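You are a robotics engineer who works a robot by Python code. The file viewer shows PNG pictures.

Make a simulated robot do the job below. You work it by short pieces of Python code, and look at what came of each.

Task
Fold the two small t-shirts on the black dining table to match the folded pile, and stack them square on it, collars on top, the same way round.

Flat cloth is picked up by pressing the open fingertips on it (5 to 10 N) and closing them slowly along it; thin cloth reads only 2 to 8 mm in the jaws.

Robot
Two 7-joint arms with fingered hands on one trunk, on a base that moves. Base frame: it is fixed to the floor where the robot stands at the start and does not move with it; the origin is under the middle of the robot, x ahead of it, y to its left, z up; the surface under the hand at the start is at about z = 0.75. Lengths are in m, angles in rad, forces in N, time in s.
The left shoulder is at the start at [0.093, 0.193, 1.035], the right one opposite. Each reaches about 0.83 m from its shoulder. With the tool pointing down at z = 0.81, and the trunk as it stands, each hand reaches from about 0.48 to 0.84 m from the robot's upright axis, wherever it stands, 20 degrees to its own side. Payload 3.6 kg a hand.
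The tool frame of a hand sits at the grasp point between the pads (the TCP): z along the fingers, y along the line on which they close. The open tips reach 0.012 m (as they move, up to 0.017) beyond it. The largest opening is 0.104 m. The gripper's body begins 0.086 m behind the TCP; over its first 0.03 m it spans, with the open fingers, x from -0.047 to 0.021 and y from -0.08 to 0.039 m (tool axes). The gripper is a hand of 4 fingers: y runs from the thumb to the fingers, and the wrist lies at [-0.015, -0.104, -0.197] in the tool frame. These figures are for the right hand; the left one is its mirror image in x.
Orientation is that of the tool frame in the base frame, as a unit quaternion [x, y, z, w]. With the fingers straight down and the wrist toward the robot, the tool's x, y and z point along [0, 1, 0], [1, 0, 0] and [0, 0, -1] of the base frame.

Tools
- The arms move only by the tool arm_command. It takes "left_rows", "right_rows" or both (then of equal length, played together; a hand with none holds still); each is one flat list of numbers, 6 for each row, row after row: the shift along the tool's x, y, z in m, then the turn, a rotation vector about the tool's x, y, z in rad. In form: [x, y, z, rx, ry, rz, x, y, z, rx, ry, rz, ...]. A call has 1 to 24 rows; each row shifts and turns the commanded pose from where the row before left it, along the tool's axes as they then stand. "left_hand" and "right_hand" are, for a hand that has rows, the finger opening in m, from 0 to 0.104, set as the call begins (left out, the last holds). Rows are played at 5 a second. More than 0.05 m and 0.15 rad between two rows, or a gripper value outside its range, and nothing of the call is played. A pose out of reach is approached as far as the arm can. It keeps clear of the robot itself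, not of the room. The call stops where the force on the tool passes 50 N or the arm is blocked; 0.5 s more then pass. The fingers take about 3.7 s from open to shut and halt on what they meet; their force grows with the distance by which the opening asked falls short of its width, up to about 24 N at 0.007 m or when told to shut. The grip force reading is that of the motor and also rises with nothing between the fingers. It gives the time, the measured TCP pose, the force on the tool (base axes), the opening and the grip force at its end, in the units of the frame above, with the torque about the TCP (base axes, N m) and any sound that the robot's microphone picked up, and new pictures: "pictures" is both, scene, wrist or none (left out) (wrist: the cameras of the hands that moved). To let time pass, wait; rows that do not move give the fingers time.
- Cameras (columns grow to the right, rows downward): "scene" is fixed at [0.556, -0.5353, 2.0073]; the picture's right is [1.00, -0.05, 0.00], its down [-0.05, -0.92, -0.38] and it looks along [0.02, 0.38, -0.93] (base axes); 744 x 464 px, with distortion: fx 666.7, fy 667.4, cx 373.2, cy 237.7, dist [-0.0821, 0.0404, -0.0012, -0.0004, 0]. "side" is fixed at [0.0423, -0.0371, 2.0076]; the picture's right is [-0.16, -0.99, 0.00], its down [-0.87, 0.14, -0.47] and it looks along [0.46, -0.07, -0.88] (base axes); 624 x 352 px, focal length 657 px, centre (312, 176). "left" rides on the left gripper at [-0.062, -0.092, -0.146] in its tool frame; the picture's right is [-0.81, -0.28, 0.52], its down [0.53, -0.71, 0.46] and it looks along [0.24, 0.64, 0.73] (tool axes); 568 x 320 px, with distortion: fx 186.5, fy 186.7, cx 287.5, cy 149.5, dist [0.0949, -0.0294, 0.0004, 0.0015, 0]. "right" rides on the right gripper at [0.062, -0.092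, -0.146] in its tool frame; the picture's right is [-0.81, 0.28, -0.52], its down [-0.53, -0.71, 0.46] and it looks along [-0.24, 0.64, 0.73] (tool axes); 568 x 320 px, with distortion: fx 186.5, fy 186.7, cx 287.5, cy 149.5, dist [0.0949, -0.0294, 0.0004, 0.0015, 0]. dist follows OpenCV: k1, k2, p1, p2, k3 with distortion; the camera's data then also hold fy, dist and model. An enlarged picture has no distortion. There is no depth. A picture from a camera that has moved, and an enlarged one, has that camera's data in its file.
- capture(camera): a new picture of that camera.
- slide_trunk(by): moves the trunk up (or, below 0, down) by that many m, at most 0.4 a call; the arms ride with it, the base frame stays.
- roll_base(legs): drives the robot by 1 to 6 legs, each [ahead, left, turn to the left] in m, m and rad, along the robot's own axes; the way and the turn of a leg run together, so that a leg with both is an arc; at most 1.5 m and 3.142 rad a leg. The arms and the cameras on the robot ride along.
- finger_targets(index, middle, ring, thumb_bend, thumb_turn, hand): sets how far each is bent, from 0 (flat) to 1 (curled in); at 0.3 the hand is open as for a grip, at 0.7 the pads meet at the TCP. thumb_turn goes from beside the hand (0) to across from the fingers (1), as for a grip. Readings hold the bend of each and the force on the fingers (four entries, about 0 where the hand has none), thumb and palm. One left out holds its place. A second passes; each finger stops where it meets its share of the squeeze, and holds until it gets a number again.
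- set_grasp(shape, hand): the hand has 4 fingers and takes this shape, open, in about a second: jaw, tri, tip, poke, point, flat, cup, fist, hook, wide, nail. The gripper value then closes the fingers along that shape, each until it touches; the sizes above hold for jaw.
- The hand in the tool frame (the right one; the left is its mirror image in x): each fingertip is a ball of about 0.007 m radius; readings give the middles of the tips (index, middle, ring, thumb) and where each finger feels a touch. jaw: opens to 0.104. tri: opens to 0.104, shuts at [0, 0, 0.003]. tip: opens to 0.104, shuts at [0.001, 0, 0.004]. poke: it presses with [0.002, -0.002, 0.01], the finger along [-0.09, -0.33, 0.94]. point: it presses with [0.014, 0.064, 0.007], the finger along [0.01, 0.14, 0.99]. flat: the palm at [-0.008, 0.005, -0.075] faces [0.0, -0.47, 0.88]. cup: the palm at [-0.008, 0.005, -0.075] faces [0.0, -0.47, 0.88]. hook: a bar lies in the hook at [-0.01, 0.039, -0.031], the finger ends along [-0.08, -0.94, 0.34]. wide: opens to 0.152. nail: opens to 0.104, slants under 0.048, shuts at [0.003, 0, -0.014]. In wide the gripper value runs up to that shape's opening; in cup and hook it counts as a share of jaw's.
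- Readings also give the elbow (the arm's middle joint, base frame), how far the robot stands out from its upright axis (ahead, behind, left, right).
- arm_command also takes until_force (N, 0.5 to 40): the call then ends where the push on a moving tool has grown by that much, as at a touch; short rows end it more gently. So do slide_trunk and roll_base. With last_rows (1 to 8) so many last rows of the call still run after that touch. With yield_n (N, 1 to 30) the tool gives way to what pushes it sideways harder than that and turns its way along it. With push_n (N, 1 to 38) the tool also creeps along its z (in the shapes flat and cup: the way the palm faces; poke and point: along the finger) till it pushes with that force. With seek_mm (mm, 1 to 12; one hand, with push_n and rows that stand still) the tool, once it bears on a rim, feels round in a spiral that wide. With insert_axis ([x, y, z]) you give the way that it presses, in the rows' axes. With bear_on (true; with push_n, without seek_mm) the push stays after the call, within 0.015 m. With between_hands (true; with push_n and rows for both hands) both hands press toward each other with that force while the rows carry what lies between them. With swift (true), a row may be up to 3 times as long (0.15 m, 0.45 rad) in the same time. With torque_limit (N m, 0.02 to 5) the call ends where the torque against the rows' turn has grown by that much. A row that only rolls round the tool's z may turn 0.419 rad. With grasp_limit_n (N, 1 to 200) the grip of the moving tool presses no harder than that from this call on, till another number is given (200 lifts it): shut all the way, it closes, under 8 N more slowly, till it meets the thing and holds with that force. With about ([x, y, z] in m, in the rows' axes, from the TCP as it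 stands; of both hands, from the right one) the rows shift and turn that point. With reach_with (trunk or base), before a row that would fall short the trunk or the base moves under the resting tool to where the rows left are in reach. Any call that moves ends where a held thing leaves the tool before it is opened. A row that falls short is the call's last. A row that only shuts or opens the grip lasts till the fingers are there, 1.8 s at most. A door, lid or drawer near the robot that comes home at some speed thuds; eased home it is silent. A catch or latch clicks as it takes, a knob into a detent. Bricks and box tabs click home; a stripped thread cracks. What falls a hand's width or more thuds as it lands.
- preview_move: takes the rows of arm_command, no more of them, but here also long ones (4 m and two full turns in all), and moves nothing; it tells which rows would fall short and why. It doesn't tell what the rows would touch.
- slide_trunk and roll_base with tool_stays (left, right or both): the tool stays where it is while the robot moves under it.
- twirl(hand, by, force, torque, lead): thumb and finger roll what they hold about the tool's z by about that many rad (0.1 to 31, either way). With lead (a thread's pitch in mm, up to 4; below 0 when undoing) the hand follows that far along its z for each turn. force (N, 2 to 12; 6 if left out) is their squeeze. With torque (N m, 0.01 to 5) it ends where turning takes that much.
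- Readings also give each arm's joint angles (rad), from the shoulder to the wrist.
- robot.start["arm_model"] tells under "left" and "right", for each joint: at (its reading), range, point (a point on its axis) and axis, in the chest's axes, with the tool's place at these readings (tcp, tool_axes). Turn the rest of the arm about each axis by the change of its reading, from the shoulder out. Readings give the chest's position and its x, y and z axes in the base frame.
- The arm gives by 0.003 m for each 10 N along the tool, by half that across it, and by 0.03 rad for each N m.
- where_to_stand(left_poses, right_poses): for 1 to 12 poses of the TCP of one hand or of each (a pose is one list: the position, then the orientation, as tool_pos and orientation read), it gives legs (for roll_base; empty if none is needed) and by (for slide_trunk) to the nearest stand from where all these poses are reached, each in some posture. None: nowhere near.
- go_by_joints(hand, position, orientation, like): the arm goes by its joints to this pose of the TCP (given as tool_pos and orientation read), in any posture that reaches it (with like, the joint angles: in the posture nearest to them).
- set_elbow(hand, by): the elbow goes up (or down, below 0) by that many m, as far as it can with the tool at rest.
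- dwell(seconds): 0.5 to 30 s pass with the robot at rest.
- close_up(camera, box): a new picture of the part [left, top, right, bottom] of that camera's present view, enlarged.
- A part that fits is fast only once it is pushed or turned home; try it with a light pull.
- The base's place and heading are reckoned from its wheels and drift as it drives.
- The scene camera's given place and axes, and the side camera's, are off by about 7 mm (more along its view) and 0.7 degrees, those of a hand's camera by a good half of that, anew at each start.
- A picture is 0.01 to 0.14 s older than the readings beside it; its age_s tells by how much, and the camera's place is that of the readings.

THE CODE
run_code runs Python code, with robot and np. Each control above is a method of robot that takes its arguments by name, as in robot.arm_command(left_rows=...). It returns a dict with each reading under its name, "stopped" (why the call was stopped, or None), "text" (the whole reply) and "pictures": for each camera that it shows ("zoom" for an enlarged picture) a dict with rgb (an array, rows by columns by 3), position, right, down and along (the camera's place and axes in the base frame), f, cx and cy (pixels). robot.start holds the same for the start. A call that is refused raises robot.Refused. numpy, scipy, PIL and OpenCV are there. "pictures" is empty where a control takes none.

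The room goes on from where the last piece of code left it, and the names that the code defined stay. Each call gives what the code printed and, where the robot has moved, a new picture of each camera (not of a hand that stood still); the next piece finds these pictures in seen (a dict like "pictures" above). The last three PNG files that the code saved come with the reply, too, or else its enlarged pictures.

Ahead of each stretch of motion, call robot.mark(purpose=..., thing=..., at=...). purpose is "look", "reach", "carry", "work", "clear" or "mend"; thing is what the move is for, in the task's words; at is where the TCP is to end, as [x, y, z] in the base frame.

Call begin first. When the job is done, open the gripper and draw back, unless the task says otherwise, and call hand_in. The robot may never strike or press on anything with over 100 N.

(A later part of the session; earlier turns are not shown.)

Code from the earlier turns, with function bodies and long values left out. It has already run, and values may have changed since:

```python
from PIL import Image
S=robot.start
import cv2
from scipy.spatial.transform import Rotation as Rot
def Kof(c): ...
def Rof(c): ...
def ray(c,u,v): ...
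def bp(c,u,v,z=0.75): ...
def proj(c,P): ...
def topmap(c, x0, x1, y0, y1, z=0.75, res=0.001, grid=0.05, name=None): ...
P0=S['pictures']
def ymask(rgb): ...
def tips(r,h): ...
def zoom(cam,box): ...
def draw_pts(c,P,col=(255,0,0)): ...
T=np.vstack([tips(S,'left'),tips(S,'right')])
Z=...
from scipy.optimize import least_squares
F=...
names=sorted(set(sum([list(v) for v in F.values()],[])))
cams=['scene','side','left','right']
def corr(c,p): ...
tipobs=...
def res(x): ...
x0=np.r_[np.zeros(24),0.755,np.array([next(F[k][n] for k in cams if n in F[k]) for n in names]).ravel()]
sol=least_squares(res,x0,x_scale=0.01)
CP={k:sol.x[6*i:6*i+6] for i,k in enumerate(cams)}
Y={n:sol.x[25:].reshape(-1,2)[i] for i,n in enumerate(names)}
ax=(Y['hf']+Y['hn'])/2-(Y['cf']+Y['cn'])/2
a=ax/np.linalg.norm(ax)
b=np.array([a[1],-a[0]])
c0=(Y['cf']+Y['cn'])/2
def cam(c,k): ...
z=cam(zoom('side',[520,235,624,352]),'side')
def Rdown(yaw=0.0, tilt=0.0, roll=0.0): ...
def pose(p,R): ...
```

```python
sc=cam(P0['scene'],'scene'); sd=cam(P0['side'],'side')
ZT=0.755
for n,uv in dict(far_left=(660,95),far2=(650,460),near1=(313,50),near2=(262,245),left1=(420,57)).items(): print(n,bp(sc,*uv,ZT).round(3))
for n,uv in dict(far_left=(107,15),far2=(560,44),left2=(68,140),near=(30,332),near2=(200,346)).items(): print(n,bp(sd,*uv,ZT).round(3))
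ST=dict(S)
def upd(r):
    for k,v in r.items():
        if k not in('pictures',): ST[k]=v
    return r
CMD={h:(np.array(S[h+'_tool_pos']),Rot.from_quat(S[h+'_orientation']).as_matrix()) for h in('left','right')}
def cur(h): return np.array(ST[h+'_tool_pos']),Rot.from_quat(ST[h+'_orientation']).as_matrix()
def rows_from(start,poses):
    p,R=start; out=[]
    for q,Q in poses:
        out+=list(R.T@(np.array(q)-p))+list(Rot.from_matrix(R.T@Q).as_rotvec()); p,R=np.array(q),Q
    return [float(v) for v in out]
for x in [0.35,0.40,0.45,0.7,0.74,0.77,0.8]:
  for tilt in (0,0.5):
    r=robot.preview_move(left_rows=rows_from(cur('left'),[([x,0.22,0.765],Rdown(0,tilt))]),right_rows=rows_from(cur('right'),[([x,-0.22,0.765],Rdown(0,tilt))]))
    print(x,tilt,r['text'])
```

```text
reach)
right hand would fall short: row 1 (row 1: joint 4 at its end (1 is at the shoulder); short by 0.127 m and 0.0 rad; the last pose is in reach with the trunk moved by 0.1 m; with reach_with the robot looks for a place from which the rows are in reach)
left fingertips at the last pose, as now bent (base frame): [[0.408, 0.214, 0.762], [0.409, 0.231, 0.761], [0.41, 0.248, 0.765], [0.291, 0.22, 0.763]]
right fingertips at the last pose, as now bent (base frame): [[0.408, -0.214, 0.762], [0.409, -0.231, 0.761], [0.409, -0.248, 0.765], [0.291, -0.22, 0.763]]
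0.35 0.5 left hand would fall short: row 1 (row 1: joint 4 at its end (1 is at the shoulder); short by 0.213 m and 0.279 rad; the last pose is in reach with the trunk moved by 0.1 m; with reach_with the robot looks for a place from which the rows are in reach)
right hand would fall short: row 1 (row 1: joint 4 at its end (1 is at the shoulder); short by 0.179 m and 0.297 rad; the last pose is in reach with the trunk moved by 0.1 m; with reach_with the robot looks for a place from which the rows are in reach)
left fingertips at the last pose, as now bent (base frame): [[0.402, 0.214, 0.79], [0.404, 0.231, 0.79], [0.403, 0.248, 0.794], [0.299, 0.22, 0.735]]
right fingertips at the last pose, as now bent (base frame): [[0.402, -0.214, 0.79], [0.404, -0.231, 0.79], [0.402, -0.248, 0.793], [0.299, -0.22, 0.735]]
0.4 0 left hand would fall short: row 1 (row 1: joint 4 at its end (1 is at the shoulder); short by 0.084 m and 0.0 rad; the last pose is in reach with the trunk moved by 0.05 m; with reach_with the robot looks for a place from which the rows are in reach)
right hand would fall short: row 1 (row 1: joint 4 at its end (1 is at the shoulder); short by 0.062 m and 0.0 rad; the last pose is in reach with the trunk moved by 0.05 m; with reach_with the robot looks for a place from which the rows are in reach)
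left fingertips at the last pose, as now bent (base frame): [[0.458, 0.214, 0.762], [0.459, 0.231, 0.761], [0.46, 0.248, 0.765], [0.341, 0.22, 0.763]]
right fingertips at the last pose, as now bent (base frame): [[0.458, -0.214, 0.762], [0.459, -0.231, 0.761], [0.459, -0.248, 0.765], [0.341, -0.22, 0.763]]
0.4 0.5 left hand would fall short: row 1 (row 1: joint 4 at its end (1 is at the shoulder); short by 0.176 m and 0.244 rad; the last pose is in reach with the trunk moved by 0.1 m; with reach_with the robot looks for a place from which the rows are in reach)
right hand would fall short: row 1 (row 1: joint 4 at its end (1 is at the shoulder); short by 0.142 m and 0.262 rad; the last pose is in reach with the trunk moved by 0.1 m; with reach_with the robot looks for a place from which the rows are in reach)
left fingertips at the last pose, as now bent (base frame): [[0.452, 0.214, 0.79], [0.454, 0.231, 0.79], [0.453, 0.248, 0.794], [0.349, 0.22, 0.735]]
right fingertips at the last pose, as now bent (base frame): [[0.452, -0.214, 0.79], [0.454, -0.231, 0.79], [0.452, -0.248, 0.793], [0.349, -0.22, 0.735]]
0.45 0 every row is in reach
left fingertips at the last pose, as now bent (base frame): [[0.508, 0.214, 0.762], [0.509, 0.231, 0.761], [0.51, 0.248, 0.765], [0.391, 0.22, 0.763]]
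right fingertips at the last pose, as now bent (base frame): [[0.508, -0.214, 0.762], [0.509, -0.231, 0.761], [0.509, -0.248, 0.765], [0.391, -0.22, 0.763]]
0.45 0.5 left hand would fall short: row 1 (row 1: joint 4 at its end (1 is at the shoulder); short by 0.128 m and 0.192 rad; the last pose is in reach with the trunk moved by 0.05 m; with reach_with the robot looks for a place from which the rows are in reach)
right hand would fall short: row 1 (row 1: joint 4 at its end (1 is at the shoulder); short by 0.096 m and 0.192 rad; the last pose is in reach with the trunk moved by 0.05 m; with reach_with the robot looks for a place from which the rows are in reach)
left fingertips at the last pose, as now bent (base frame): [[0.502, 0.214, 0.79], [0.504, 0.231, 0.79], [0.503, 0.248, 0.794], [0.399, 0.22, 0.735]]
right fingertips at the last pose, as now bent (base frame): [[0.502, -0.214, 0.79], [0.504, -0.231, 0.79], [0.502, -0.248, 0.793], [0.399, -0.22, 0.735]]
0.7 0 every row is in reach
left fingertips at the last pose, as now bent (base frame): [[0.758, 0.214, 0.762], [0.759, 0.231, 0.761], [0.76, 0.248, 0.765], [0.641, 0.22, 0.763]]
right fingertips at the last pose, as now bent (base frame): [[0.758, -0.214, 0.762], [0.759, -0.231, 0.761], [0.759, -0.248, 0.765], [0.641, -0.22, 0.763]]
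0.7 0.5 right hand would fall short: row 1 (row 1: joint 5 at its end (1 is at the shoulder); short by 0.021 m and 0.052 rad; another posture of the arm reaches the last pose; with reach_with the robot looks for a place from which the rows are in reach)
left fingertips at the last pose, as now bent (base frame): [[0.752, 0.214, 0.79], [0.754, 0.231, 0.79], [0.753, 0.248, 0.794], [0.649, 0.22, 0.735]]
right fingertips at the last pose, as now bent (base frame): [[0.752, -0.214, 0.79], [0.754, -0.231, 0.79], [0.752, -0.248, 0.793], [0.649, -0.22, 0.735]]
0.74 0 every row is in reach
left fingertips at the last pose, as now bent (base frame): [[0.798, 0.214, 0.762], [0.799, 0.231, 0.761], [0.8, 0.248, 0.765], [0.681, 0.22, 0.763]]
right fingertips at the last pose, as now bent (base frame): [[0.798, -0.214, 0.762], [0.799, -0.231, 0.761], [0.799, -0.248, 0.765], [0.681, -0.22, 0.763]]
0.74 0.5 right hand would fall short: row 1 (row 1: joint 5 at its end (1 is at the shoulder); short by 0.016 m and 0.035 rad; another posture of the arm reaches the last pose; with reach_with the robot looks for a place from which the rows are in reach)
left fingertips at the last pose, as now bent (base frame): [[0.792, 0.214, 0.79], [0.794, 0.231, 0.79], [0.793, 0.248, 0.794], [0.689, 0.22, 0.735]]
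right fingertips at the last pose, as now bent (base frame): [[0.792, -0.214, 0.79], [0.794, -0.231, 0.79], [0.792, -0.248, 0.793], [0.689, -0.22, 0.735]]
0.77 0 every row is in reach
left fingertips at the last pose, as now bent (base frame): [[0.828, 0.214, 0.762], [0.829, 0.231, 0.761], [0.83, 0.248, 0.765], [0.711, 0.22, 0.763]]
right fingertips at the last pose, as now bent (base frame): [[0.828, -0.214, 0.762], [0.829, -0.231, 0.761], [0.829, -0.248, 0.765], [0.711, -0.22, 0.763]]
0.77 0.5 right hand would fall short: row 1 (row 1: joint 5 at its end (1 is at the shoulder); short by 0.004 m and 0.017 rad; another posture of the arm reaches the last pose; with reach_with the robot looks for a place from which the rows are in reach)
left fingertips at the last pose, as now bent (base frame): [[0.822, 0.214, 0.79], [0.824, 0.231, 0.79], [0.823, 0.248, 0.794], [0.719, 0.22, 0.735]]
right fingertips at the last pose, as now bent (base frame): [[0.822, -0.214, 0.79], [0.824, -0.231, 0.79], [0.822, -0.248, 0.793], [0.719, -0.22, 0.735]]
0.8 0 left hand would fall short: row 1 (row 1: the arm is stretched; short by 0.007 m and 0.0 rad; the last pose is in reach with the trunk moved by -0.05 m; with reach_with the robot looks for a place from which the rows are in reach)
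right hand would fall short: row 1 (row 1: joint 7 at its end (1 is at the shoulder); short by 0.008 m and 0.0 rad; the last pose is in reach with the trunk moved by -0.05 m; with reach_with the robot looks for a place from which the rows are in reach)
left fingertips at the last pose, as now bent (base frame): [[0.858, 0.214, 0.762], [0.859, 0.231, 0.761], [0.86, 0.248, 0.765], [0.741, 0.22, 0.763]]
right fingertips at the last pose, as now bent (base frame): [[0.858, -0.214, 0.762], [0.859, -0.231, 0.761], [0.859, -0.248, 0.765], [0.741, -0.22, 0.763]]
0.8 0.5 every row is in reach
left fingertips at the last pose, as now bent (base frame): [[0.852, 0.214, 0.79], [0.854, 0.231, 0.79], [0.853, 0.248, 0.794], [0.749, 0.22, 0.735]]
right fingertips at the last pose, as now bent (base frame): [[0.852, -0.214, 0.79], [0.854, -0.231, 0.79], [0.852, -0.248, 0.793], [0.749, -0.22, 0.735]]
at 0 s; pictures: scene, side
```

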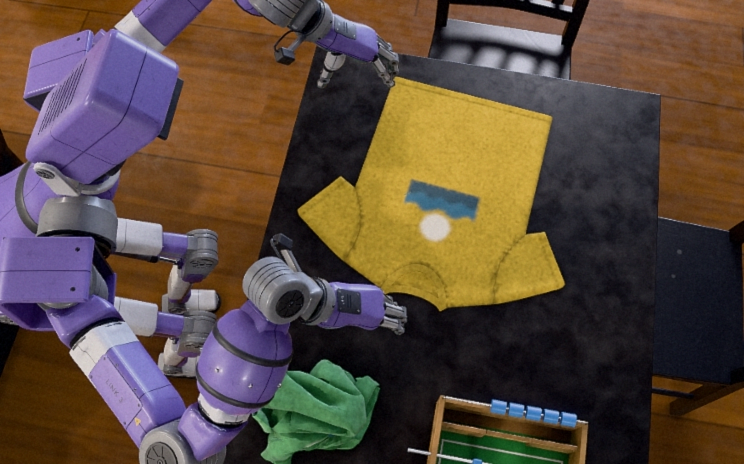

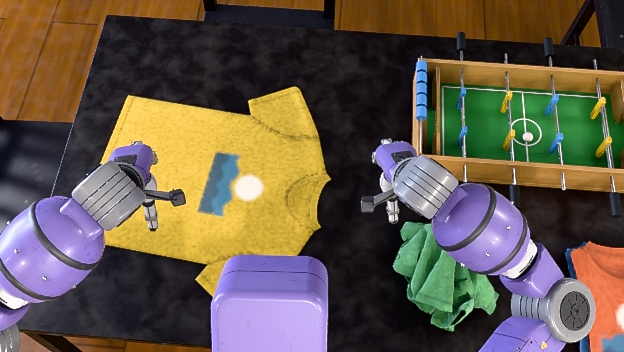

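```python
for n,uv in dict(far_left=(660,95),far2=(650,460),near1=(313,50),near2=(262,245),left1=(420,57)).items(): print(n,bp(sc,*uv,ZT).round(3))
for n,uv in dict(far_left=(107,15),far2=(560,44),left2=(68,140),near=(30,332),near2=(200,346)).items(): print(n,bp(sd,*uv,ZT).round(3))
AM=S['arm_model']
def rotm(a,t):
    a=np.array(a)/np.linalg.norm(a); K=np.array([[0,-a[2],a[1]],[a[2],0,-a[0]],[-a[1],a[0],0]])
    return np.eye(3)+np.sin(t)*K+(1-np.cos(t))*K@K
def fk(h,q,chest=None):
    m=AM[h]
    cp,cR=chest if chest else (np.array(ST['chest position']),np.array(ST['chest axes']).T)
    R=cR.copy(); t=cp.copy(); pts=[];axs=[]
    for i in range(7):
        p=np.array(m['point'][i]); a=np.array(m['axis'][i])
        pts.append(R@p+t); axs.append(R@a)
        Ri=rotm(a,q[i]-m['at'][i]); t=t+R@(p-Ri@p); R=R@Ri
    P=R@np.array(m['tcp'])+t; Q=R@np.array(m['tool_axes']).T
    return P,Q,np.array(pts),np.array(axs)
def ik(h,p,R,q0,chest=None,it=60):
    q=np.array(q0,float); rg=np.array(AM[h]['range']); mid=rg.mean(1); half=(rg[:,1]-rg[:,0])/2
    for _ in range(it):
        P,Q,pts,axs=fk(h,q,chest)
        e=np.r_[p-P,0.3*Rot.from_matrix(R@Q.T).as_rotvec()]
        J=np.vstack([np.cross(axs,P-pts).T,0.3*axs.T])
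        Ji=J.T@np.linalg.inv(J@J.T+1e-4*np.eye(6))
        g=-((q-mid)/half)**7*0.3
        dq=Ji@e+(np.eye(7)-Ji@J)@g
        dq*=min(1,0.2/np.abs(dq).max())
        q=np.clip(q+dq,rg[:,0]+0.02,rg[:,1]-0.02)
    P,Q,pts,axs=fk(h,q,chest)
    return q,np.linalg.norm(p-P),np.linalg.norm(Rot.from_matrix(R@Q.T).as_rotvec())
for h in('left','right'):
    print(fk(h,S[h+'_joint angles'])[0],S[h+'_tool_pos'],fk(h,S[h+'_joint angles'])[2][3],S[h+'_elbow'])
qL=S['left_joint angles']; qR=S['right_joint angles']
for nm,h,q0,s in(('L','left',qL,1),('R','right',qR,-1),('Rflip','right',qL,-1)):
    for x,y in((0.5,0.2),(0.7,0.2),(0.6,0.0)):
        o=[]
        for yaw in (-1.57,-1.1,-0.7,0,0.7,1.1,1.57):
            q=q0
            for f in (0,0.33,0.66,1): q,e,er=ik(h,np.array([x,s*y,0.765]),Rdown(yaw*f),q,it=25)
            o.append('%.1f:%s'%(yaw,'ok' if e<0.003 and er<0.02 else '%.3f/%.2f'%(e,er)))
            if yaw==0: qq=q
        print(nm,x,s*y,o,qq.round(2))
```

```text
far_left [1.242 0.294 0.755]
far2 [ 1.053 -0.482  0.755]
near1 [0.461 0.461 0.755]
near2 [ 0.348 -0.019  0.755]
left1 [0.707 0.426 0.755]
far_left [1.238 0.292 0.755]
far2 [ 0.972 -0.791  0.755]
left2 [0.884 0.382 0.755]
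near [0.458 0.448 0.755]
near2 [0.38  0.128 0.755]
[0.5565911  0.14620959 1.06278741] [0.5566, 0.1462, 1.0633] [0.32638033 0.38305141 1.12238668] [0.326, 0.383, 1.123]
[ 0.54221154 -0.24401987  0.98740324] [0.5422, -0.2441, 0.9877] [ 0.28012206 -0.44403788  1.02675306] [0.28, -0.444, 1.027]
L 0.5 0.2 ['-1.6:ok', '-1.1:ok', '-0.7:ok', '0.0:ok', '0.7:ok', '1.1:ok', '1.6:ok'] [ 1.8   1.12 -1.38  2.25  0.73 -1.28  1.21]
L 0.7 0.2 ['-1.6:0.027/0.03', '-1.1:ok', '-0.7:ok', '0.0:ok', '0.7:ok', '1.1:ok', '1.6:ok'] [ 1.89  0.66 -1.28  1.33  0.9  -1.09  0.73]
L 0.6 0.0 ['-1.6:ok', '-1.1:ok', '-0.7:ok', '0.0:ok', '0.7:ok', '1.1:ok', '1.6:ok'] [ 2.    0.39 -1.54  1.67  0.75 -1.38  1.36]
R 0.5 -0.2 ['-1.6:ok', '-1.1:ok', '-0.7:ok', '0.0:ok', '0.7:ok', '1.1:0.025/0.64', '1.6:0.046/1.21'] [ 1.93  1.13 -1.53  2.25 -2.4   1.24 -1.88]
R 0.7 -0.2 ['-1.6:ok', '-1.1:ok', '-0.7:ok', '0.0:ok', '0.7:0.023/0.58', '1.1:0.052/1.46', '1.6:0.080/1.85'] [ 2.16  0.67 -1.74  1.33 -2.05  0.9  -2.27]
R 0.6 -0.0 ['-1.6:ok', '-1.1:ok', '-0.7:ok', '0.0:ok', '0.7:ok', '1.1:0.014/0.35', '1.6:0.044/1.14'] [ 2.21  0.37 -1.81  1.67 -2.26  1.23 -1.64]
Rflip 0.5 -0.2 ['-1.6:ok', '-1.1:ok', '-0.7:ok', '0.0:ok', '0.7:ok', '1.1:ok', '1.6:ok'] [ 1.8   1.12 -1.38  2.25  0.73 -1.28  1.21]
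Rflip 0.7 -0.2 ['-1.6:ok', '-1.1:ok', '-0.7:ok', '0.0:ok', '0.7:ok', '1.1:ok', '1.6:0.024/0.04'] [ 1.89  0.66 -1.28  1.33  0.9  -1.09  0.73]
Rflip 0.6 -0.0 ['-1.6:ok', '-1.1:ok', '-0.7:ok', '0.0:ok', '0.7:ok', '1.1:ok', '1.6:ok'] [ 2.    0.39 -1.54  1.67  0.75 -1.38  1.36]
at 0 s; pictures: none, as the robot has not moved
```

```python
TH=np.radians(-13.8); W=np.array([np.cos(TH),np.sin(TH),0]); U=np.array([-np.sin(TH),np.cos(TH),0]); EZ=np.array([0,0,1.])
def wu(w,u,z=0.): return w*W+u*U+z*EZ
def towu(p): return np.array([p[0]*W[0]+p[1]*W[1],p[0]*U[0]+p[1]*U[1]])
for nm,uv in dict(kneeL_front=(218,243),kneeR_front=(217,322),kneemid=(203,283),thighL=(125,232),thighR=(125,312),footL=(220,300),belly=(118,215)).items():
    print(nm,[bp(sc,*uv,z)[:2].round(2).tolist() for z in (0,0.3,0.4,0.5,0.6,0.7,0.9)])
print({n:towu(v).round(3).tolist() for n,v in Y.items()})
```

```text
kneeL_front [[0.08, 0.31], [0.15, 0.18], [0.17, 0.14], [0.2, 0.1], [0.22, 0.05], [0.25, 0.01], [0.29, -0.07]]
kneeR_front [[0.09, 0.04], [0.16, -0.05], [0.18, -0.07], [0.2, -0.1], [0.23, -0.13], [0.25, -0.16], [0.3, -0.22]]
kneemid [[0.04, 0.17], [0.11, 0.07], [0.14, 0.03], [0.16, -0.0], [0.19, -0.04], [0.22, -0.07], [0.27, -0.14]]
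thighL [[-0.23, 0.36], [-0.12, 0.23], [-0.08, 0.18], [-0.04, 0.14], [0.0, 0.09], [0.04, 0.05], [0.12, -0.04]]
thighR [[-0.21, 0.09], [-0.1, -0.01], [-0.06, -0.04], [-0.02, -0.07], [0.02, -0.1], [0.06, -0.13], [0.13, -0.19]]
footL [[0.09, 0.11], [0.16, 0.01], [0.18, -0.02], [0.21, -0.05], [0.23, -0.08], [0.25, -0.11], [0.3, -0.18]]
belly [[-0.26, 0.43], [-0.14, 0.28], [-0.1, 0.23], [-0.06, 0.19], [-0.02, 0.14], [0.02, 0.09], [0.1, -0.0]]
{'af': [0.865, 0.185], 'an': [0.502, 0.227], 'b1': [0.761, 0.247], 'b2': [0.616, 0.263], 'cf': [0.715, -0.008], 'cn': [0.602, 0.005], 'hf': [0.896, 0.474], 'hn': [0.536, 0.514], 'o': [0.68, 0.166], 'sif': [0.904, 0.197], 'sin': [0.468, 0.244], 'sof': [0.954, 0.088], 'son': [0.396, 0.15]}
at 0 s; pictures: none, as the robot has not moved
```

```python
from scipy.interpolate import PchipInterpolator, CubicSpline
from scipy.spatial.transform import Slerp
def brief(r):
    print('stopped:',r.get('stopped'),'| t',r.get('clock'),'| base',r.get('robot x, y, heading'),'| chest',r.get('chest position'))
    for h in('left','right'):
        p,R=cur(h); 
        print(' ',h,'wu',towu(p).round(4),'z',p[2],'yawT %.2f'%(np.arctan2(R[1,1],R[0,1])-TH),'F',ST[h+'_wrist_force'],'open',ST[h+'_opening'],'grip',ST[h+'_grip_force'],'ff',ST[h+'_finger forces'],'q',np.round(ST[h+'_joint angles'],2).tolist())
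def leg_to(x,y,hd,frm=None):
    x0,y0,h0=frm if frm is not None else ST['robot x, y, heading']; d=hd-h0
    v=np.array([x-x0,y-y0]); a=h0+d/2
    Rm=np.array([[np.cos(a),np.sin(a)],[-np.sin(a),np.cos(a)]])
    l=Rm@v/np.sinc(d/2/np.pi)
    return [float(l[0]),float(l[1]),float(d)]
def drive(w,u,yaw=0.,**kw):
    p=wu(w,u); r=upd(robot.roll_base(legs=[leg_to(p[0],p[1],TH+yaw)],**kw)); brief(r); return r
def RT(yaw=0.,tilt=0.,roll=0.): return Rdown(TH+yaw,tilt,roll)
def sample(paths,step=0.04,rstep=0.12,n=None,ease=True,linear=False):
    # paths: dict hand -> list of (p,R), the same count for each hand
    hs=list(paths); full={h:[cur(h)]+[(np.array(p,float),R) for p,R in paths[h]] for h in hs}
    m=len(full[hs[0]])
    seg=np.array([max(max(np.linalg.norm(full[h][i+1][0]-full[h][i][0])/step,np.linalg.norm(Rot.from_matrix(full[h][i][1].T@full[h][i+1][1]).as_rotvec())/rstep) for h in hs) for i in range(m-1)])+1e-3
    s=np.r_[0,np.cumsum(seg)]
    N=n or max(1,int(np.ceil(s[-1]*(1.15 if ease else 1))))
    while True:
        t=np.arange(1,N+1)/N
        if ease and N>3:
            v=np.ones(N); v[0]=0.6; v[-1]=0.45; 
            if N>6: v[-2]=0.8
            t=np.cumsum(v)/v.sum()
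        t=np.minimum(t*s[-1],s[-1]); out={}; ok=True
        for h in hs:
            Pp=np.array([p for p,_ in full[h]])
            pos=np.stack([np.interp(t,s,Pp[:,k]) for k in range(3)],1) if (linear or m==2) else PchipInterpolator(s,Pp)(t)
            Rs=Slerp(s,Rot.from_matrix([R for _,R in full[h]]))(t).as_matrix()
            out[h]=list(zip(pos,Rs))
            rw=np.array(rows_from(full[h][0],out[h])).reshape(-1,6)
            if np.linalg.norm(rw[:,:3],axis=1).max()>0.0495 or np.linalg.norm(rw[:,3:],axis=1).max()>0.148: ok=False
        if ok: return out
        N+=1
def move(L=None,R=None,oL=None,oR=None,step=0.04,rstep=0.12,n=None,ease=True,linear=False,preview=False,hold=0,quiet=False,**kw):
    paths={h:v for h,v in(('left',L),('right',R)) if v}
    sm=sample(paths,step,rstep,n,ease,linear)
    for h in sm: sm[h]+= [sm[h][-1]]*hold
    N=len(next(iter(sm.values())))
    if preview:
        k=int(np.ceil(N/24))
        r=robot.preview_move(**{h+'_rows':rows_from(cur(h),sm[h][::-1][::k][::-1]) for h in sm})
        print('N',N,[l for l in r['text'].split('\n') if 'fingertips' not in l]); return sm
    rows={h:rows_from(cur(h),sm[h]) for h in sm}
    parts=int(np.ceil(N/24)); per=int(np.ceil(N/parts))
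    for i in range(0,N,per):
        a={h+'_rows':rows[h][6*i:6*(i+per)] for h in rows}
        if i==0:
            if oL is not None: a['left_hand']=oL
            if oR is not None: a['right_hand']=oR
        k2=dict(kw)
        if i+per<N: k2.pop('pictures',None)
        r=upd(robot.arm_command(**a,**k2))
        if r['stopped']: break
    if not quiet: brief(r)
    if r['stopped'] or 'short' in r['text']: print([l for l in r['text'].split('\n') if 'short' in l or 'stop' in l])
    return r
def mark(purpose,thing,at): robot.mark(purpose=purpose,thing=thing,at=[float(round(v,3)) for v in at])
a3=np.r_[a,0]; b3=np.r_[b,0]; c3=np.r_[c0,0]
gR=c3+0.045*a3+0.097*b3; gL=c3+0.474*a3+0.097*b3
print(towu(gL),towu(gR))
mark('reach','yellow t-shirt',gR+0.765*EZ)
r=drive(0.07,0.245)
print(r['text'])
```

```text
[0.80959707 0.45844149] [0.75998027 0.03232041]
stopped: None | t 2.8 | base [0.1242, 0.2199, -0.239] | chest [0.2003, 0.2004, 1.047]
  left wu [0.6266 0.3868] z 1.0635 yawT -0.01 F [-0.3, -0.1, -0.3] open 0.1036 grip 0.1 ff [0.0, 0.0, 0.0, 0.0, 0.0, 0.0] q [2.52, 0.74, -1.25, 1.78, 1.35, -1.71, 0.98]
  right wu [ 0.6109 -0.0033] z 0.9878 yawT -0.00 F [0.1, 0.0, 0.0] open 0.1036 grip 0.1 ff [0.1, 0.1, 0.1, 0.1, 0.0, 0.1] q [2.05, 1.0, -0.87, 1.97, -1.94, 1.71, -2.35]
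clock: 2.8
left_tool_pos: [0.7008, 0.2262, 1.0635]
left_orientation: [0.789, 0.615, 0.001, 0.001]
left_wrist_force: [-0.3, -0.1, -0.3]
left_ft_torque: [0.01, -0.06, 0.01]
left_opening: 0.1036
left_grip_force: 0.1
left_shape: jaw
left_bend: [0.3, 0.3, 0.3, 0.3, 0.97]
left_finger forces: [0.0, 0.0, 0.0, 0.0, 0.0, 0.0]
left_fingertips: [[-0.0062, 0.0582, 0.0026], [0.0109, 0.0592, 0.0044], [0.0279, 0.0599, -0.0002], [-0.0001, -0.0592, 0.0019]]
left_joint angles: [2.522, 0.742, -1.248, 1.777, 1.354, -1.71, 0.979]
left_elbow: [0.535, 0.512, 1.123]
right_tool_pos: [0.5925, -0.1489, 0.9878]
right_orientation: [0.788, 0.616, 0.002, 0.001]
right_wrist_force: [0.1, 0.0, 0.0]
right_ft_torque: [-0.01, 0.02, -0.01]
right_opening: 0.1036
right_grip_force: 0.1
right_shape: jaw
right_bend: [0.3, 0.3, 0.3, 0.3, 0.97]
right_finger forces: [0.1, 0.1, 0.1, 0.1, 0.0, 0.1]
right_fingertips: [[0.0054, 0.0575, 0.003], [-0.0113, 0.0595, 0.004], [-0.0286, 0.0587, 0.0003], [0.0007, -0.0596, 0.0017]]
right_joint angles: [2.054, 1.005, -0.867, 1.97, -1.937, 1.714, -2.349]
right_elbow: [0.29, -0.279, 1.027]
trunk travel left (down, up): [-0.263, 0.273]
robot x, y, heading: [0.1242, 0.2199, -0.239]
stands out: [0.63, 0.29, 0.46, 0.52]
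chest position: [0.2003, 0.2004, 1.047]
chest axes: [[0.7842, -0.1953, -0.5889], [0.2419, 0.9703, 0.0004], [0.5713, -0.1428, 0.8082]]
at 3 s; pictures: scene, right, left, side
```

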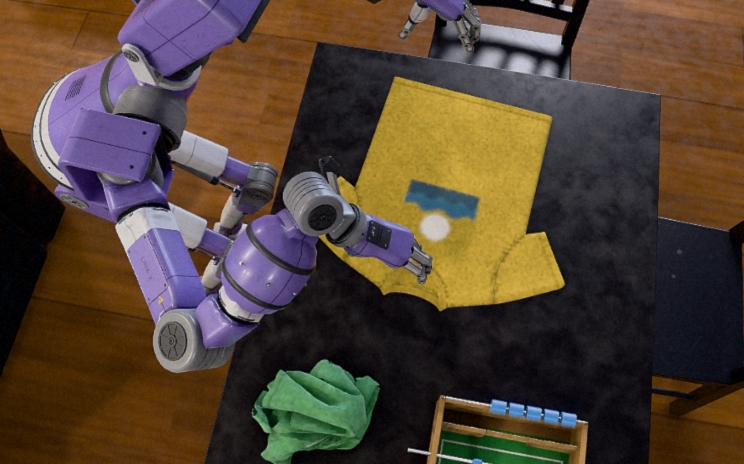

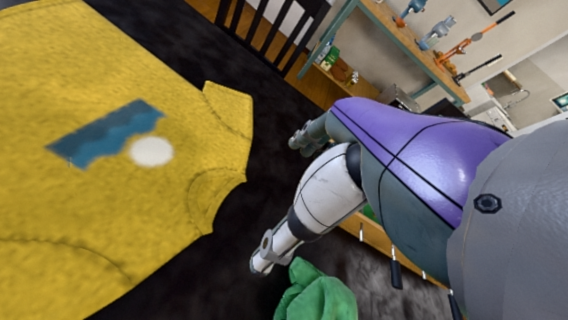

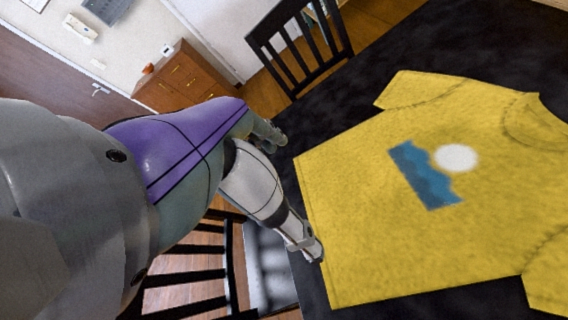

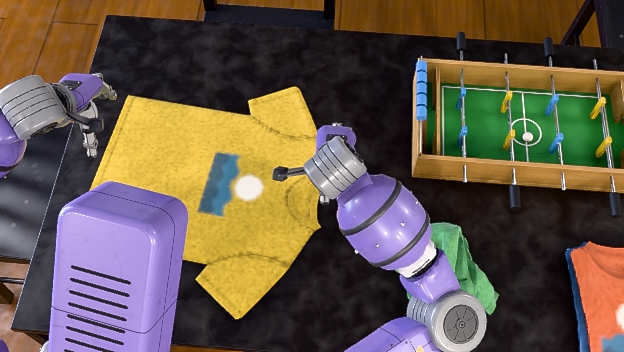

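```python
def tmap(c,w0,w1,u0,u1,z=0.76,res=0.001,grid=0.05,name=None,pts=None):
    c=dict(c); M=np.array([W,U,EZ])
    for k in('position','right','down','along'): c[k]=M@np.array(c[k])
    im=topmap(c,w0,w1,u0,u1,z,res,grid)
    if pts is not None:
        for p in pts: cv2.drawMarker(im,(int(round((u1-p[1])/res)),int(round((w1-p[0])/res))),(255,0,0),cv2.MARKER_CROSS,9,1)
    if name: Image.fromarray(im).save(name)
    return im
def snap(k): return cam(robot.capture(camera=k)['pictures'][k],k)
yawS=np.arctan2(b[1],b[0])-TH; print(yawS)
L=[(gL+0.80*EZ,RT(yawS))]; R_=[(gR+0.80*EZ,RT(yawS))]
sm=move(L=L+[(gL+0.76*EZ,RT(yawS))],R=R_+[(gR+0.76*EZ,RT(yawS))],preview=True)
```

```text
-0.11591628298871792
N 11 ['every row is in reach']
at 3 s; pictures: scene, side
```

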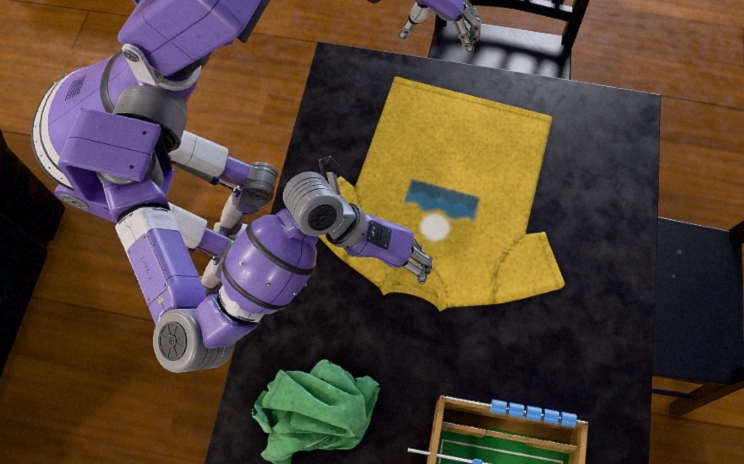

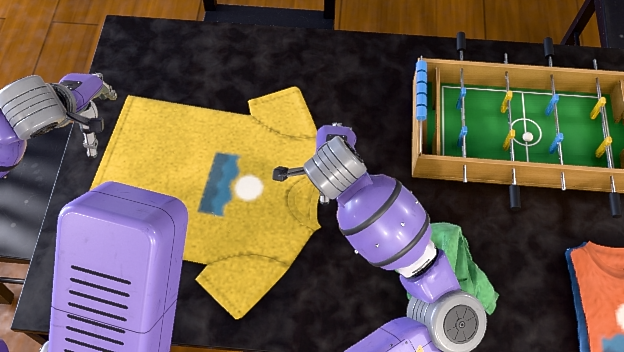

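```python
r=move(L=L,R=R_,oL=0.045,oR=0.045,step=0.035,pictures='wrist')
print(ST['left_fingertips'],ST['right_fingertips'])
ims=[tmap(cam(r['pictures'][h],h),0.6,1.0,u0,u0+0.4,res=0.0007,pts=[towu(p) for p in Y.values()]+[towu(gL),towu(gR)]) for h,u0 in(('left',0.2),('right',-0.1))]
Image.fromarray(np.hstack(ims)).save('a.png')
```

```text
stopped: None | t 5.4 | base [0.1244, 0.2202, -0.239] | chest [0.2011, 0.201, 1.046]
  left wu [0.8101 0.4593] z 0.7991 yawT -0.11 F [-0.2, -0.3, -0.1] open 0.0448 grip 0.0 ff [0.0, 0.0, 0.0, 0.0, 0.1, 0.0] q [2.05, 0.6, -1.4, 1.06, 1.17, -0.98, 0.42]
  right wu [0.7598 0.0326] z 0.7998 yawT -0.12 F [-0.1, 0.0, 0.2] open 0.0444 grip 0.1 ff [0.0, 0.0, 0.1, 0.0, 0.0, 0.0] q [1.84, 0.66, -1.09, 1.41, -2.35, 1.3, -2.35]
[[-0.0069, 0.0299, 0.0037], [0.0112, 0.0298, 0.0039], [0.0261, 0.0303, -0.0008], [-0.0005, -0.0294, 0.0024]] [[0.0057, 0.0292, 0.0036], [-0.0113, 0.0296, 0.0043], [-0.0271, 0.0301, -0.0003], [-0.0003, -0.0295, 0.0035]]
at 5 s; pictures: scene, right, left, side, a.png
```

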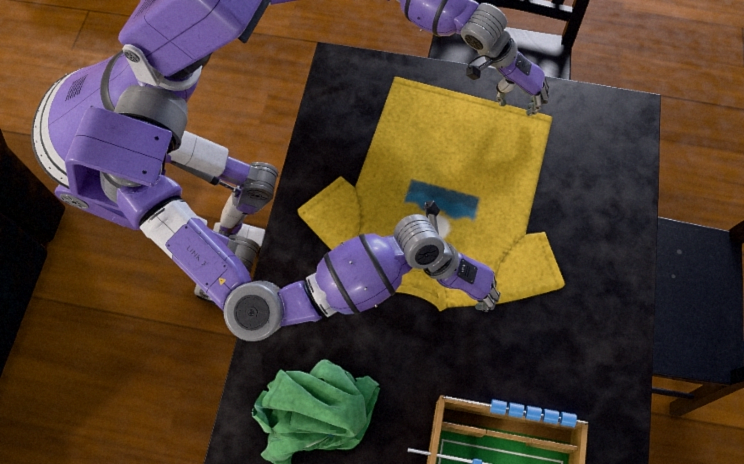

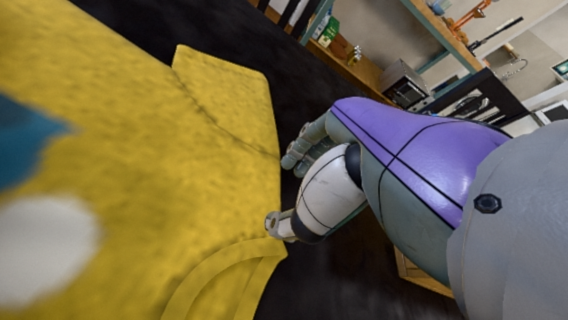

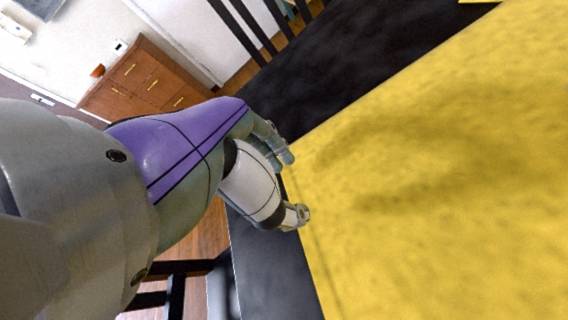

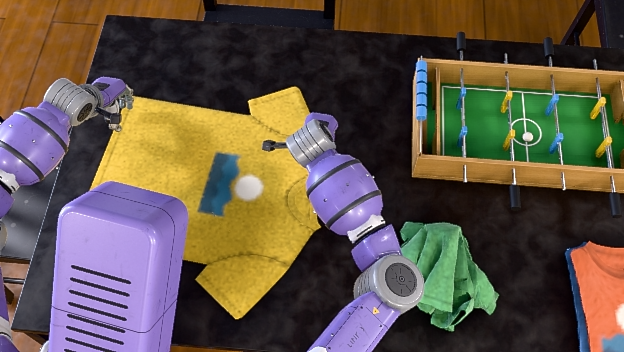

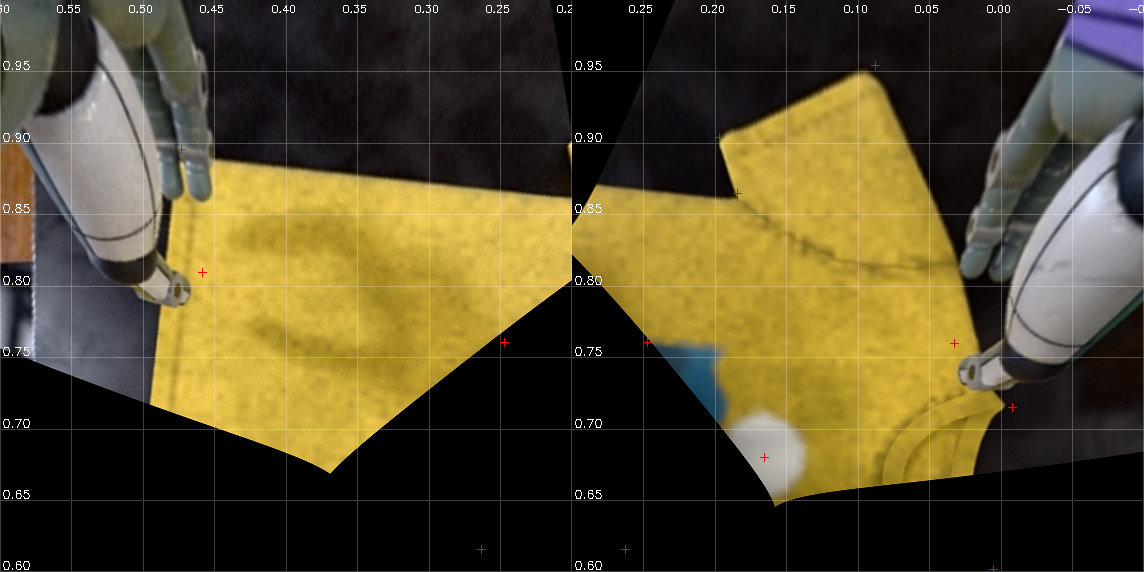

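```python
gR2=gR+0.007*U
r=move(L=[(gL+0.774*EZ,RT(yawS))],R=[(gR2+0.774*EZ,RT(yawS))],step=0.012)
def still(n,hands=('left','right'),oL=None,oR=None,**kw):
    a={h+'_rows':[0.]*(6*n) for h in hands}
    if oL is not None: a['left_hand']=oL
    if oR is not None: a['right_hand']=oR
    r=upd(robot.arm_command(**a,**kw)); brief(r); return r
r=still(6,push_n=7)
print(r['text'])
```

```text
stopped: None | t 6.5 | base [0.1244, 0.2202, -0.239] | chest [0.2011, 0.2009, 1.046]
  left wu [0.8097 0.4583] z 0.7744 yawT -0.12 F [-0.3, -0.1, 0.1] open 0.0448 grip 0.1 ff [0.0, 0.1, 0.0, 0.1, 0.0, 0.0] q [2.0, 0.59, -1.4, 1.04, 1.15, -0.94, 0.41]
  right wu [0.76   0.0398] z 0.7734 yawT -0.12 F [0.0, -0.1, -0.1] open 0.0444 grip 0.1 ff [0.1, 0.0, 0.2, 0.0, 0.0, 0.0] q [1.79, 0.65, -1.11, 1.41, -2.39, 1.25, -2.32]
stopped: None | t 8.1 | base [0.1244, 0.2202, -0.239] | chest [0.1999, 0.2013, 1.0462]
  left wu [0.8098 0.4581] z 0.7638 yawT -0.12 F [0.4, -0.2, 7.0] open 0.0441 grip 0.1 ff [0.0, 0.0, 0.0, 0.0, 0.0, 0.0] q [1.98, 0.58, -1.39, 1.03, 1.14, -0.92, 0.41]
  right wu [0.7608 0.0402] z 0.7641 yawT -0.12 F [-0.2, -0.2, 8.6] open 0.0448 grip 0.1 ff [0.0, 0.0, 0.1, 0.0, 0.0, 0.0] q [1.78, 0.64, -1.12, 1.4, -2.4, 1.22, -2.32]
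clock: 8.1
left_tool_pos: [0.8957, 0.2517, 0.7638]
left_orientation: [0.822, 0.569, 0.002, 0.002]
left_wrist_force: [0.4, -0.2, 7.0]
left_mean force: [-0.08, -0.3, 2.39]
left_ft_torque: [0.14, 0.06, 0.05]
left_opening: 0.0441
left_grip_force: 0.1
left_shape: jaw
left_bend: [0.53, 0.53, 0.52, 0.54, 1.0]
left_finger forces: [0.0, 0.0, 0.0, 0.0, 0.0, 0.0]
left_fingertips: [[-0.0069, 0.0299, 0.0037], [0.0112, 0.0298, 0.0039], [0.0261, 0.0303, -0.0008], [-0.0005, -0.0294, 0.0024]]
left_joint angles: [1.981, 0.581, -1.393, 1.03, 1.138, -0.915, 0.412]
left_elbow: [0.562, 0.461, 0.979]
right_tool_pos: [0.7484, -0.1424, 0.7641]
right_orientation: [0.822, 0.57, 0.004, 0.003]
right_wrist_force: [-0.2, -0.2, 8.6]
right_mean force: [-0.08, 0.01, 3.12]
right_ft_torque: [0.1, 0.21, 0.0]
right_opening: 0.0448
right_grip_force: 0.1
right_shape: jaw
right_bend: [0.53, 0.53, 0.53, 0.53, 1.0]
right_finger forces: [0.0, 0.0, 0.1, 0.0, 0.0, 0.0]
right_fingertips: [[0.006, 0.0289, 0.0037], [-0.0113, 0.0296, 0.0043], [-0.0271, 0.0301, -0.0003], [-0.0003, -0.0295, 0.0035]]
right_joint angles: [1.778, 0.641, -1.121, 1.395, -2.4, 1.22, -2.316]
right_elbow: [0.37, -0.21, 0.937]
left joints allow a turn about the tool's z of: [0.698, -1.222]
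right joints allow a turn about the tool's z of: [1.396, -0.524]
trunk travel left (down, up): [-0.263, 0.273]
robot x, y, heading: [0.1244, 0.2202, -0.239]
stands out: [0.8, 0.29, 0.41, 0.44]
chest position: [0.1999, 0.2013, 1.0462]
chest axes: [[0.7842, -0.1956, -0.5888], [0.242, 0.9703, 0.0], [0.5713, -0.1425, 0.8083]]
at 8 s; pictures: scene, right, left, side
```

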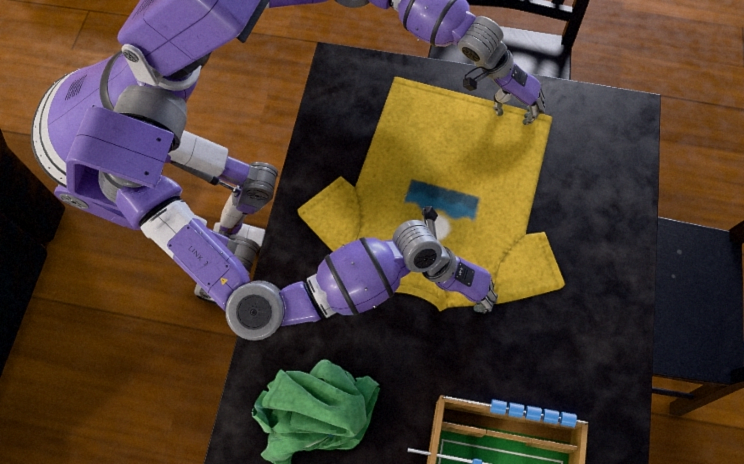

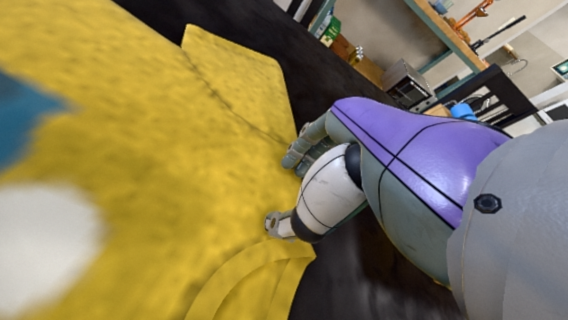

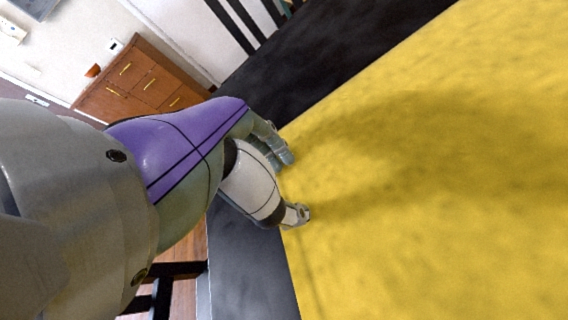

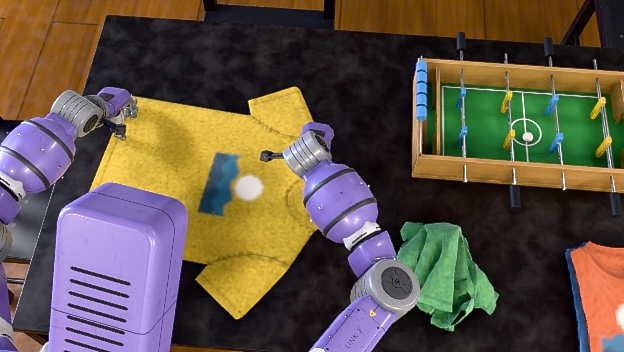

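```python
r=still(11,oL=0.0,oR=0.0,push_n=7,pictures='wrist')
print(ST['left_fingertips'],ST['right_fingertips'],ST['left_ft_torque'],ST['right_ft_torque'])
def wz(h):
    c=ST; z=zoom(h,[200,110,380,260]); return z['rgb']
Image.fromarray(np.hstack([wz('left'),wz('right')])).save('a.png')
```

```text
stopped: None | t 12.9 | base [0.1244, 0.2202, -0.239] | chest [0.1999, 0.2012, 1.0461]
  left wu [0.8098 0.4577] z 0.7653 yawT -0.12 F [-0.9, -0.9, 7.0] open 0.0 grip 23.9 ff [0.1, 0.0, 0.0, 0.0, 0.0, 0.1] q [1.98, 0.58, -1.39, 1.03, 1.14, -0.92, 0.41]
  right wu [0.76   0.0399] z 0.7643 yawT -0.11 F [-1.0, -1.1, 8.0] open 0.0 grip 24.5 ff [0.0, 0.0, 0.1, 0.0, 0.0, 0.0] q [1.78, 0.64, -1.12, 1.4, -2.4, 1.22, -2.31]
[[-0.0063, 0.0021, 0.0042], [0.0102, 0.0034, 0.0046], [0.0275, -0.0016, 0.0], [0.0003, -0.009, 0.004]] [[0.0067, 0.0032, 0.0038], [-0.0134, 0.0037, 0.0038], [-0.0279, 0.0001, 0.0011], [-0.0001, -0.011, 0.0047]] [0.12, -0.05, 0.08] [0.09, 0.08, 0.04]
at 13 s; pictures: scene, right, left, side, a.png
```

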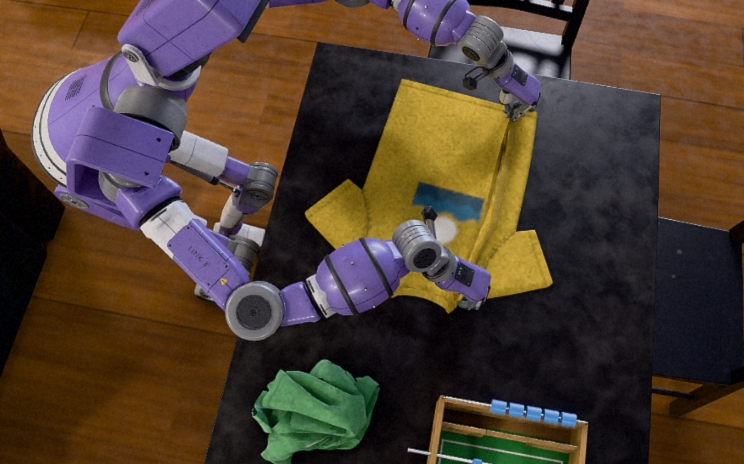

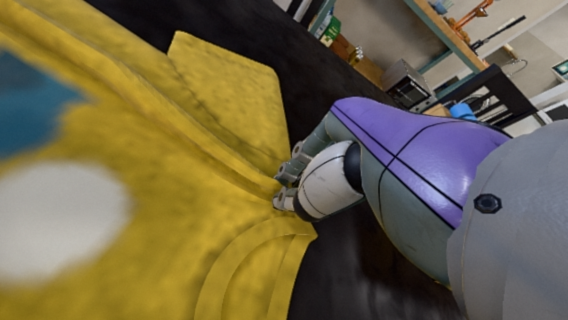

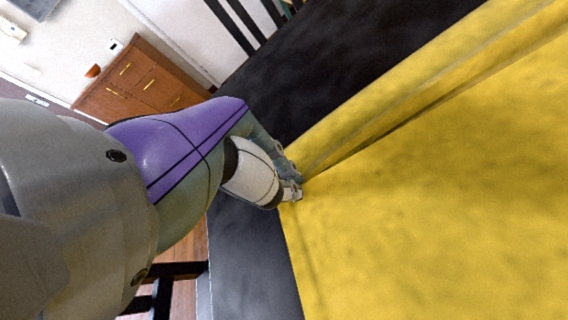

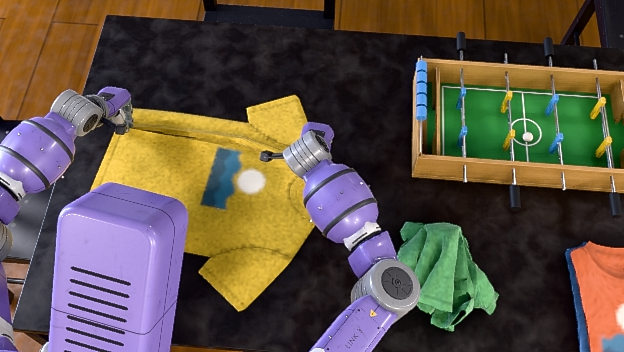

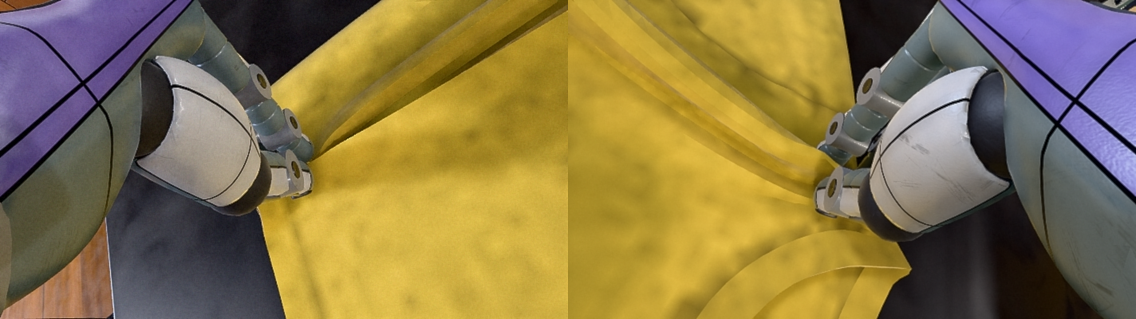

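```python
pL,RL=cur('left'); pR,RR=cur('right'); D0=np.linalg.norm(pL-pR); print(D0)
mark('work','yellow t-shirt',wu(0.53,0.035,0.78))
r=move(L=[(pL+0.09*EZ+0.002*a3,RL)],R=[(pR+0.09*EZ-0.002*a3,RR)],step=0.018,pictures='wrist')
def pair(w,u,z,D,yaw=0.,tilt=0.,hy=0.):
    d=np.cos(yaw)*U-np.sin(yaw)*W; c=wu(w,u,z)
    return (c+d*D/2,RT(yaw+hy,tilt)),(c-d*D/2,RT(yaw+hy,tilt))
def pairs(lst):
    o=[pair(*x) for x in lst]; return dict(L=[p[0] for p in o],R=[p[1] for p in o])
D=D0+0.004
for t in (0.3,0.5,0.7):
    move(**pairs([(0.81,0.25,1.02,D,-0.05,t/2),(0.90,0.25,1.16,D,0,t)]),preview=True)
```

```text
0.4206939980555938
stopped: None | t 14.6 | base [0.1244, 0.2202, -0.239] | chest [0.2011, 0.201, 1.046]
  left wu [0.8101 0.4602] z 0.8505 yawT -0.12 F [-0.1, -0.6, 0.1] open 0.0 grip 3.0 ff [0.0, 0.0, 0.0, 0.0, 0.1, 0.0] q [2.11, 0.6, -1.32, 1.07, 1.18, -1.09, 0.38]
  right wu [0.7601 0.0377] z 0.85 yawT -0.11 F [0.0, 0.4, -0.4] open 0.0 grip 23.9 ff [0.0, 0.1, 0.0, 0.0, 0.0, 0.0] q [1.92, 0.65, -1.08, 1.43, -2.3, 1.38, -2.36]
N 10 ['left hand would fall short: row 8, 9, 10 (row 8: the arm is stretched; short by 0.011 m and 0.0 rad; no clear posture reaches the last pose from here; it does with the base 0.1 m ahead and 0.0 to the left; it does with the tool turned by [-0.122, -0.506, 0.0] rad about the base axes; with reach_with the robot looks for a place from which the rows are in reach)', 'right hand would fall short: row 8, 9, 10 (row 8: joint 7 at its end (1 is at the shoulder); short by 0.005 m and 0.0 rad; no clear posture reaches the last pose from here; it does with the base 0.1 m ahead and 0.0 to the left; it does with the tool turned by [-0.122, -0.506, 0.0] rad about the base axes; with reach_with the robot looks for a place from which the rows are in reach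)']
N 10 ['left hand would fall short: row 10 (row 10: the arm is stretched; short by 0.004 m and 0.0 rad; the last pose is in reach with the trunk moved by 0.05 m; with reach_with the robot looks for a place from which the rows are in reach)']
N 10 ['every row is in reach']
at 15 s; pictures: scene, right, left, side
```

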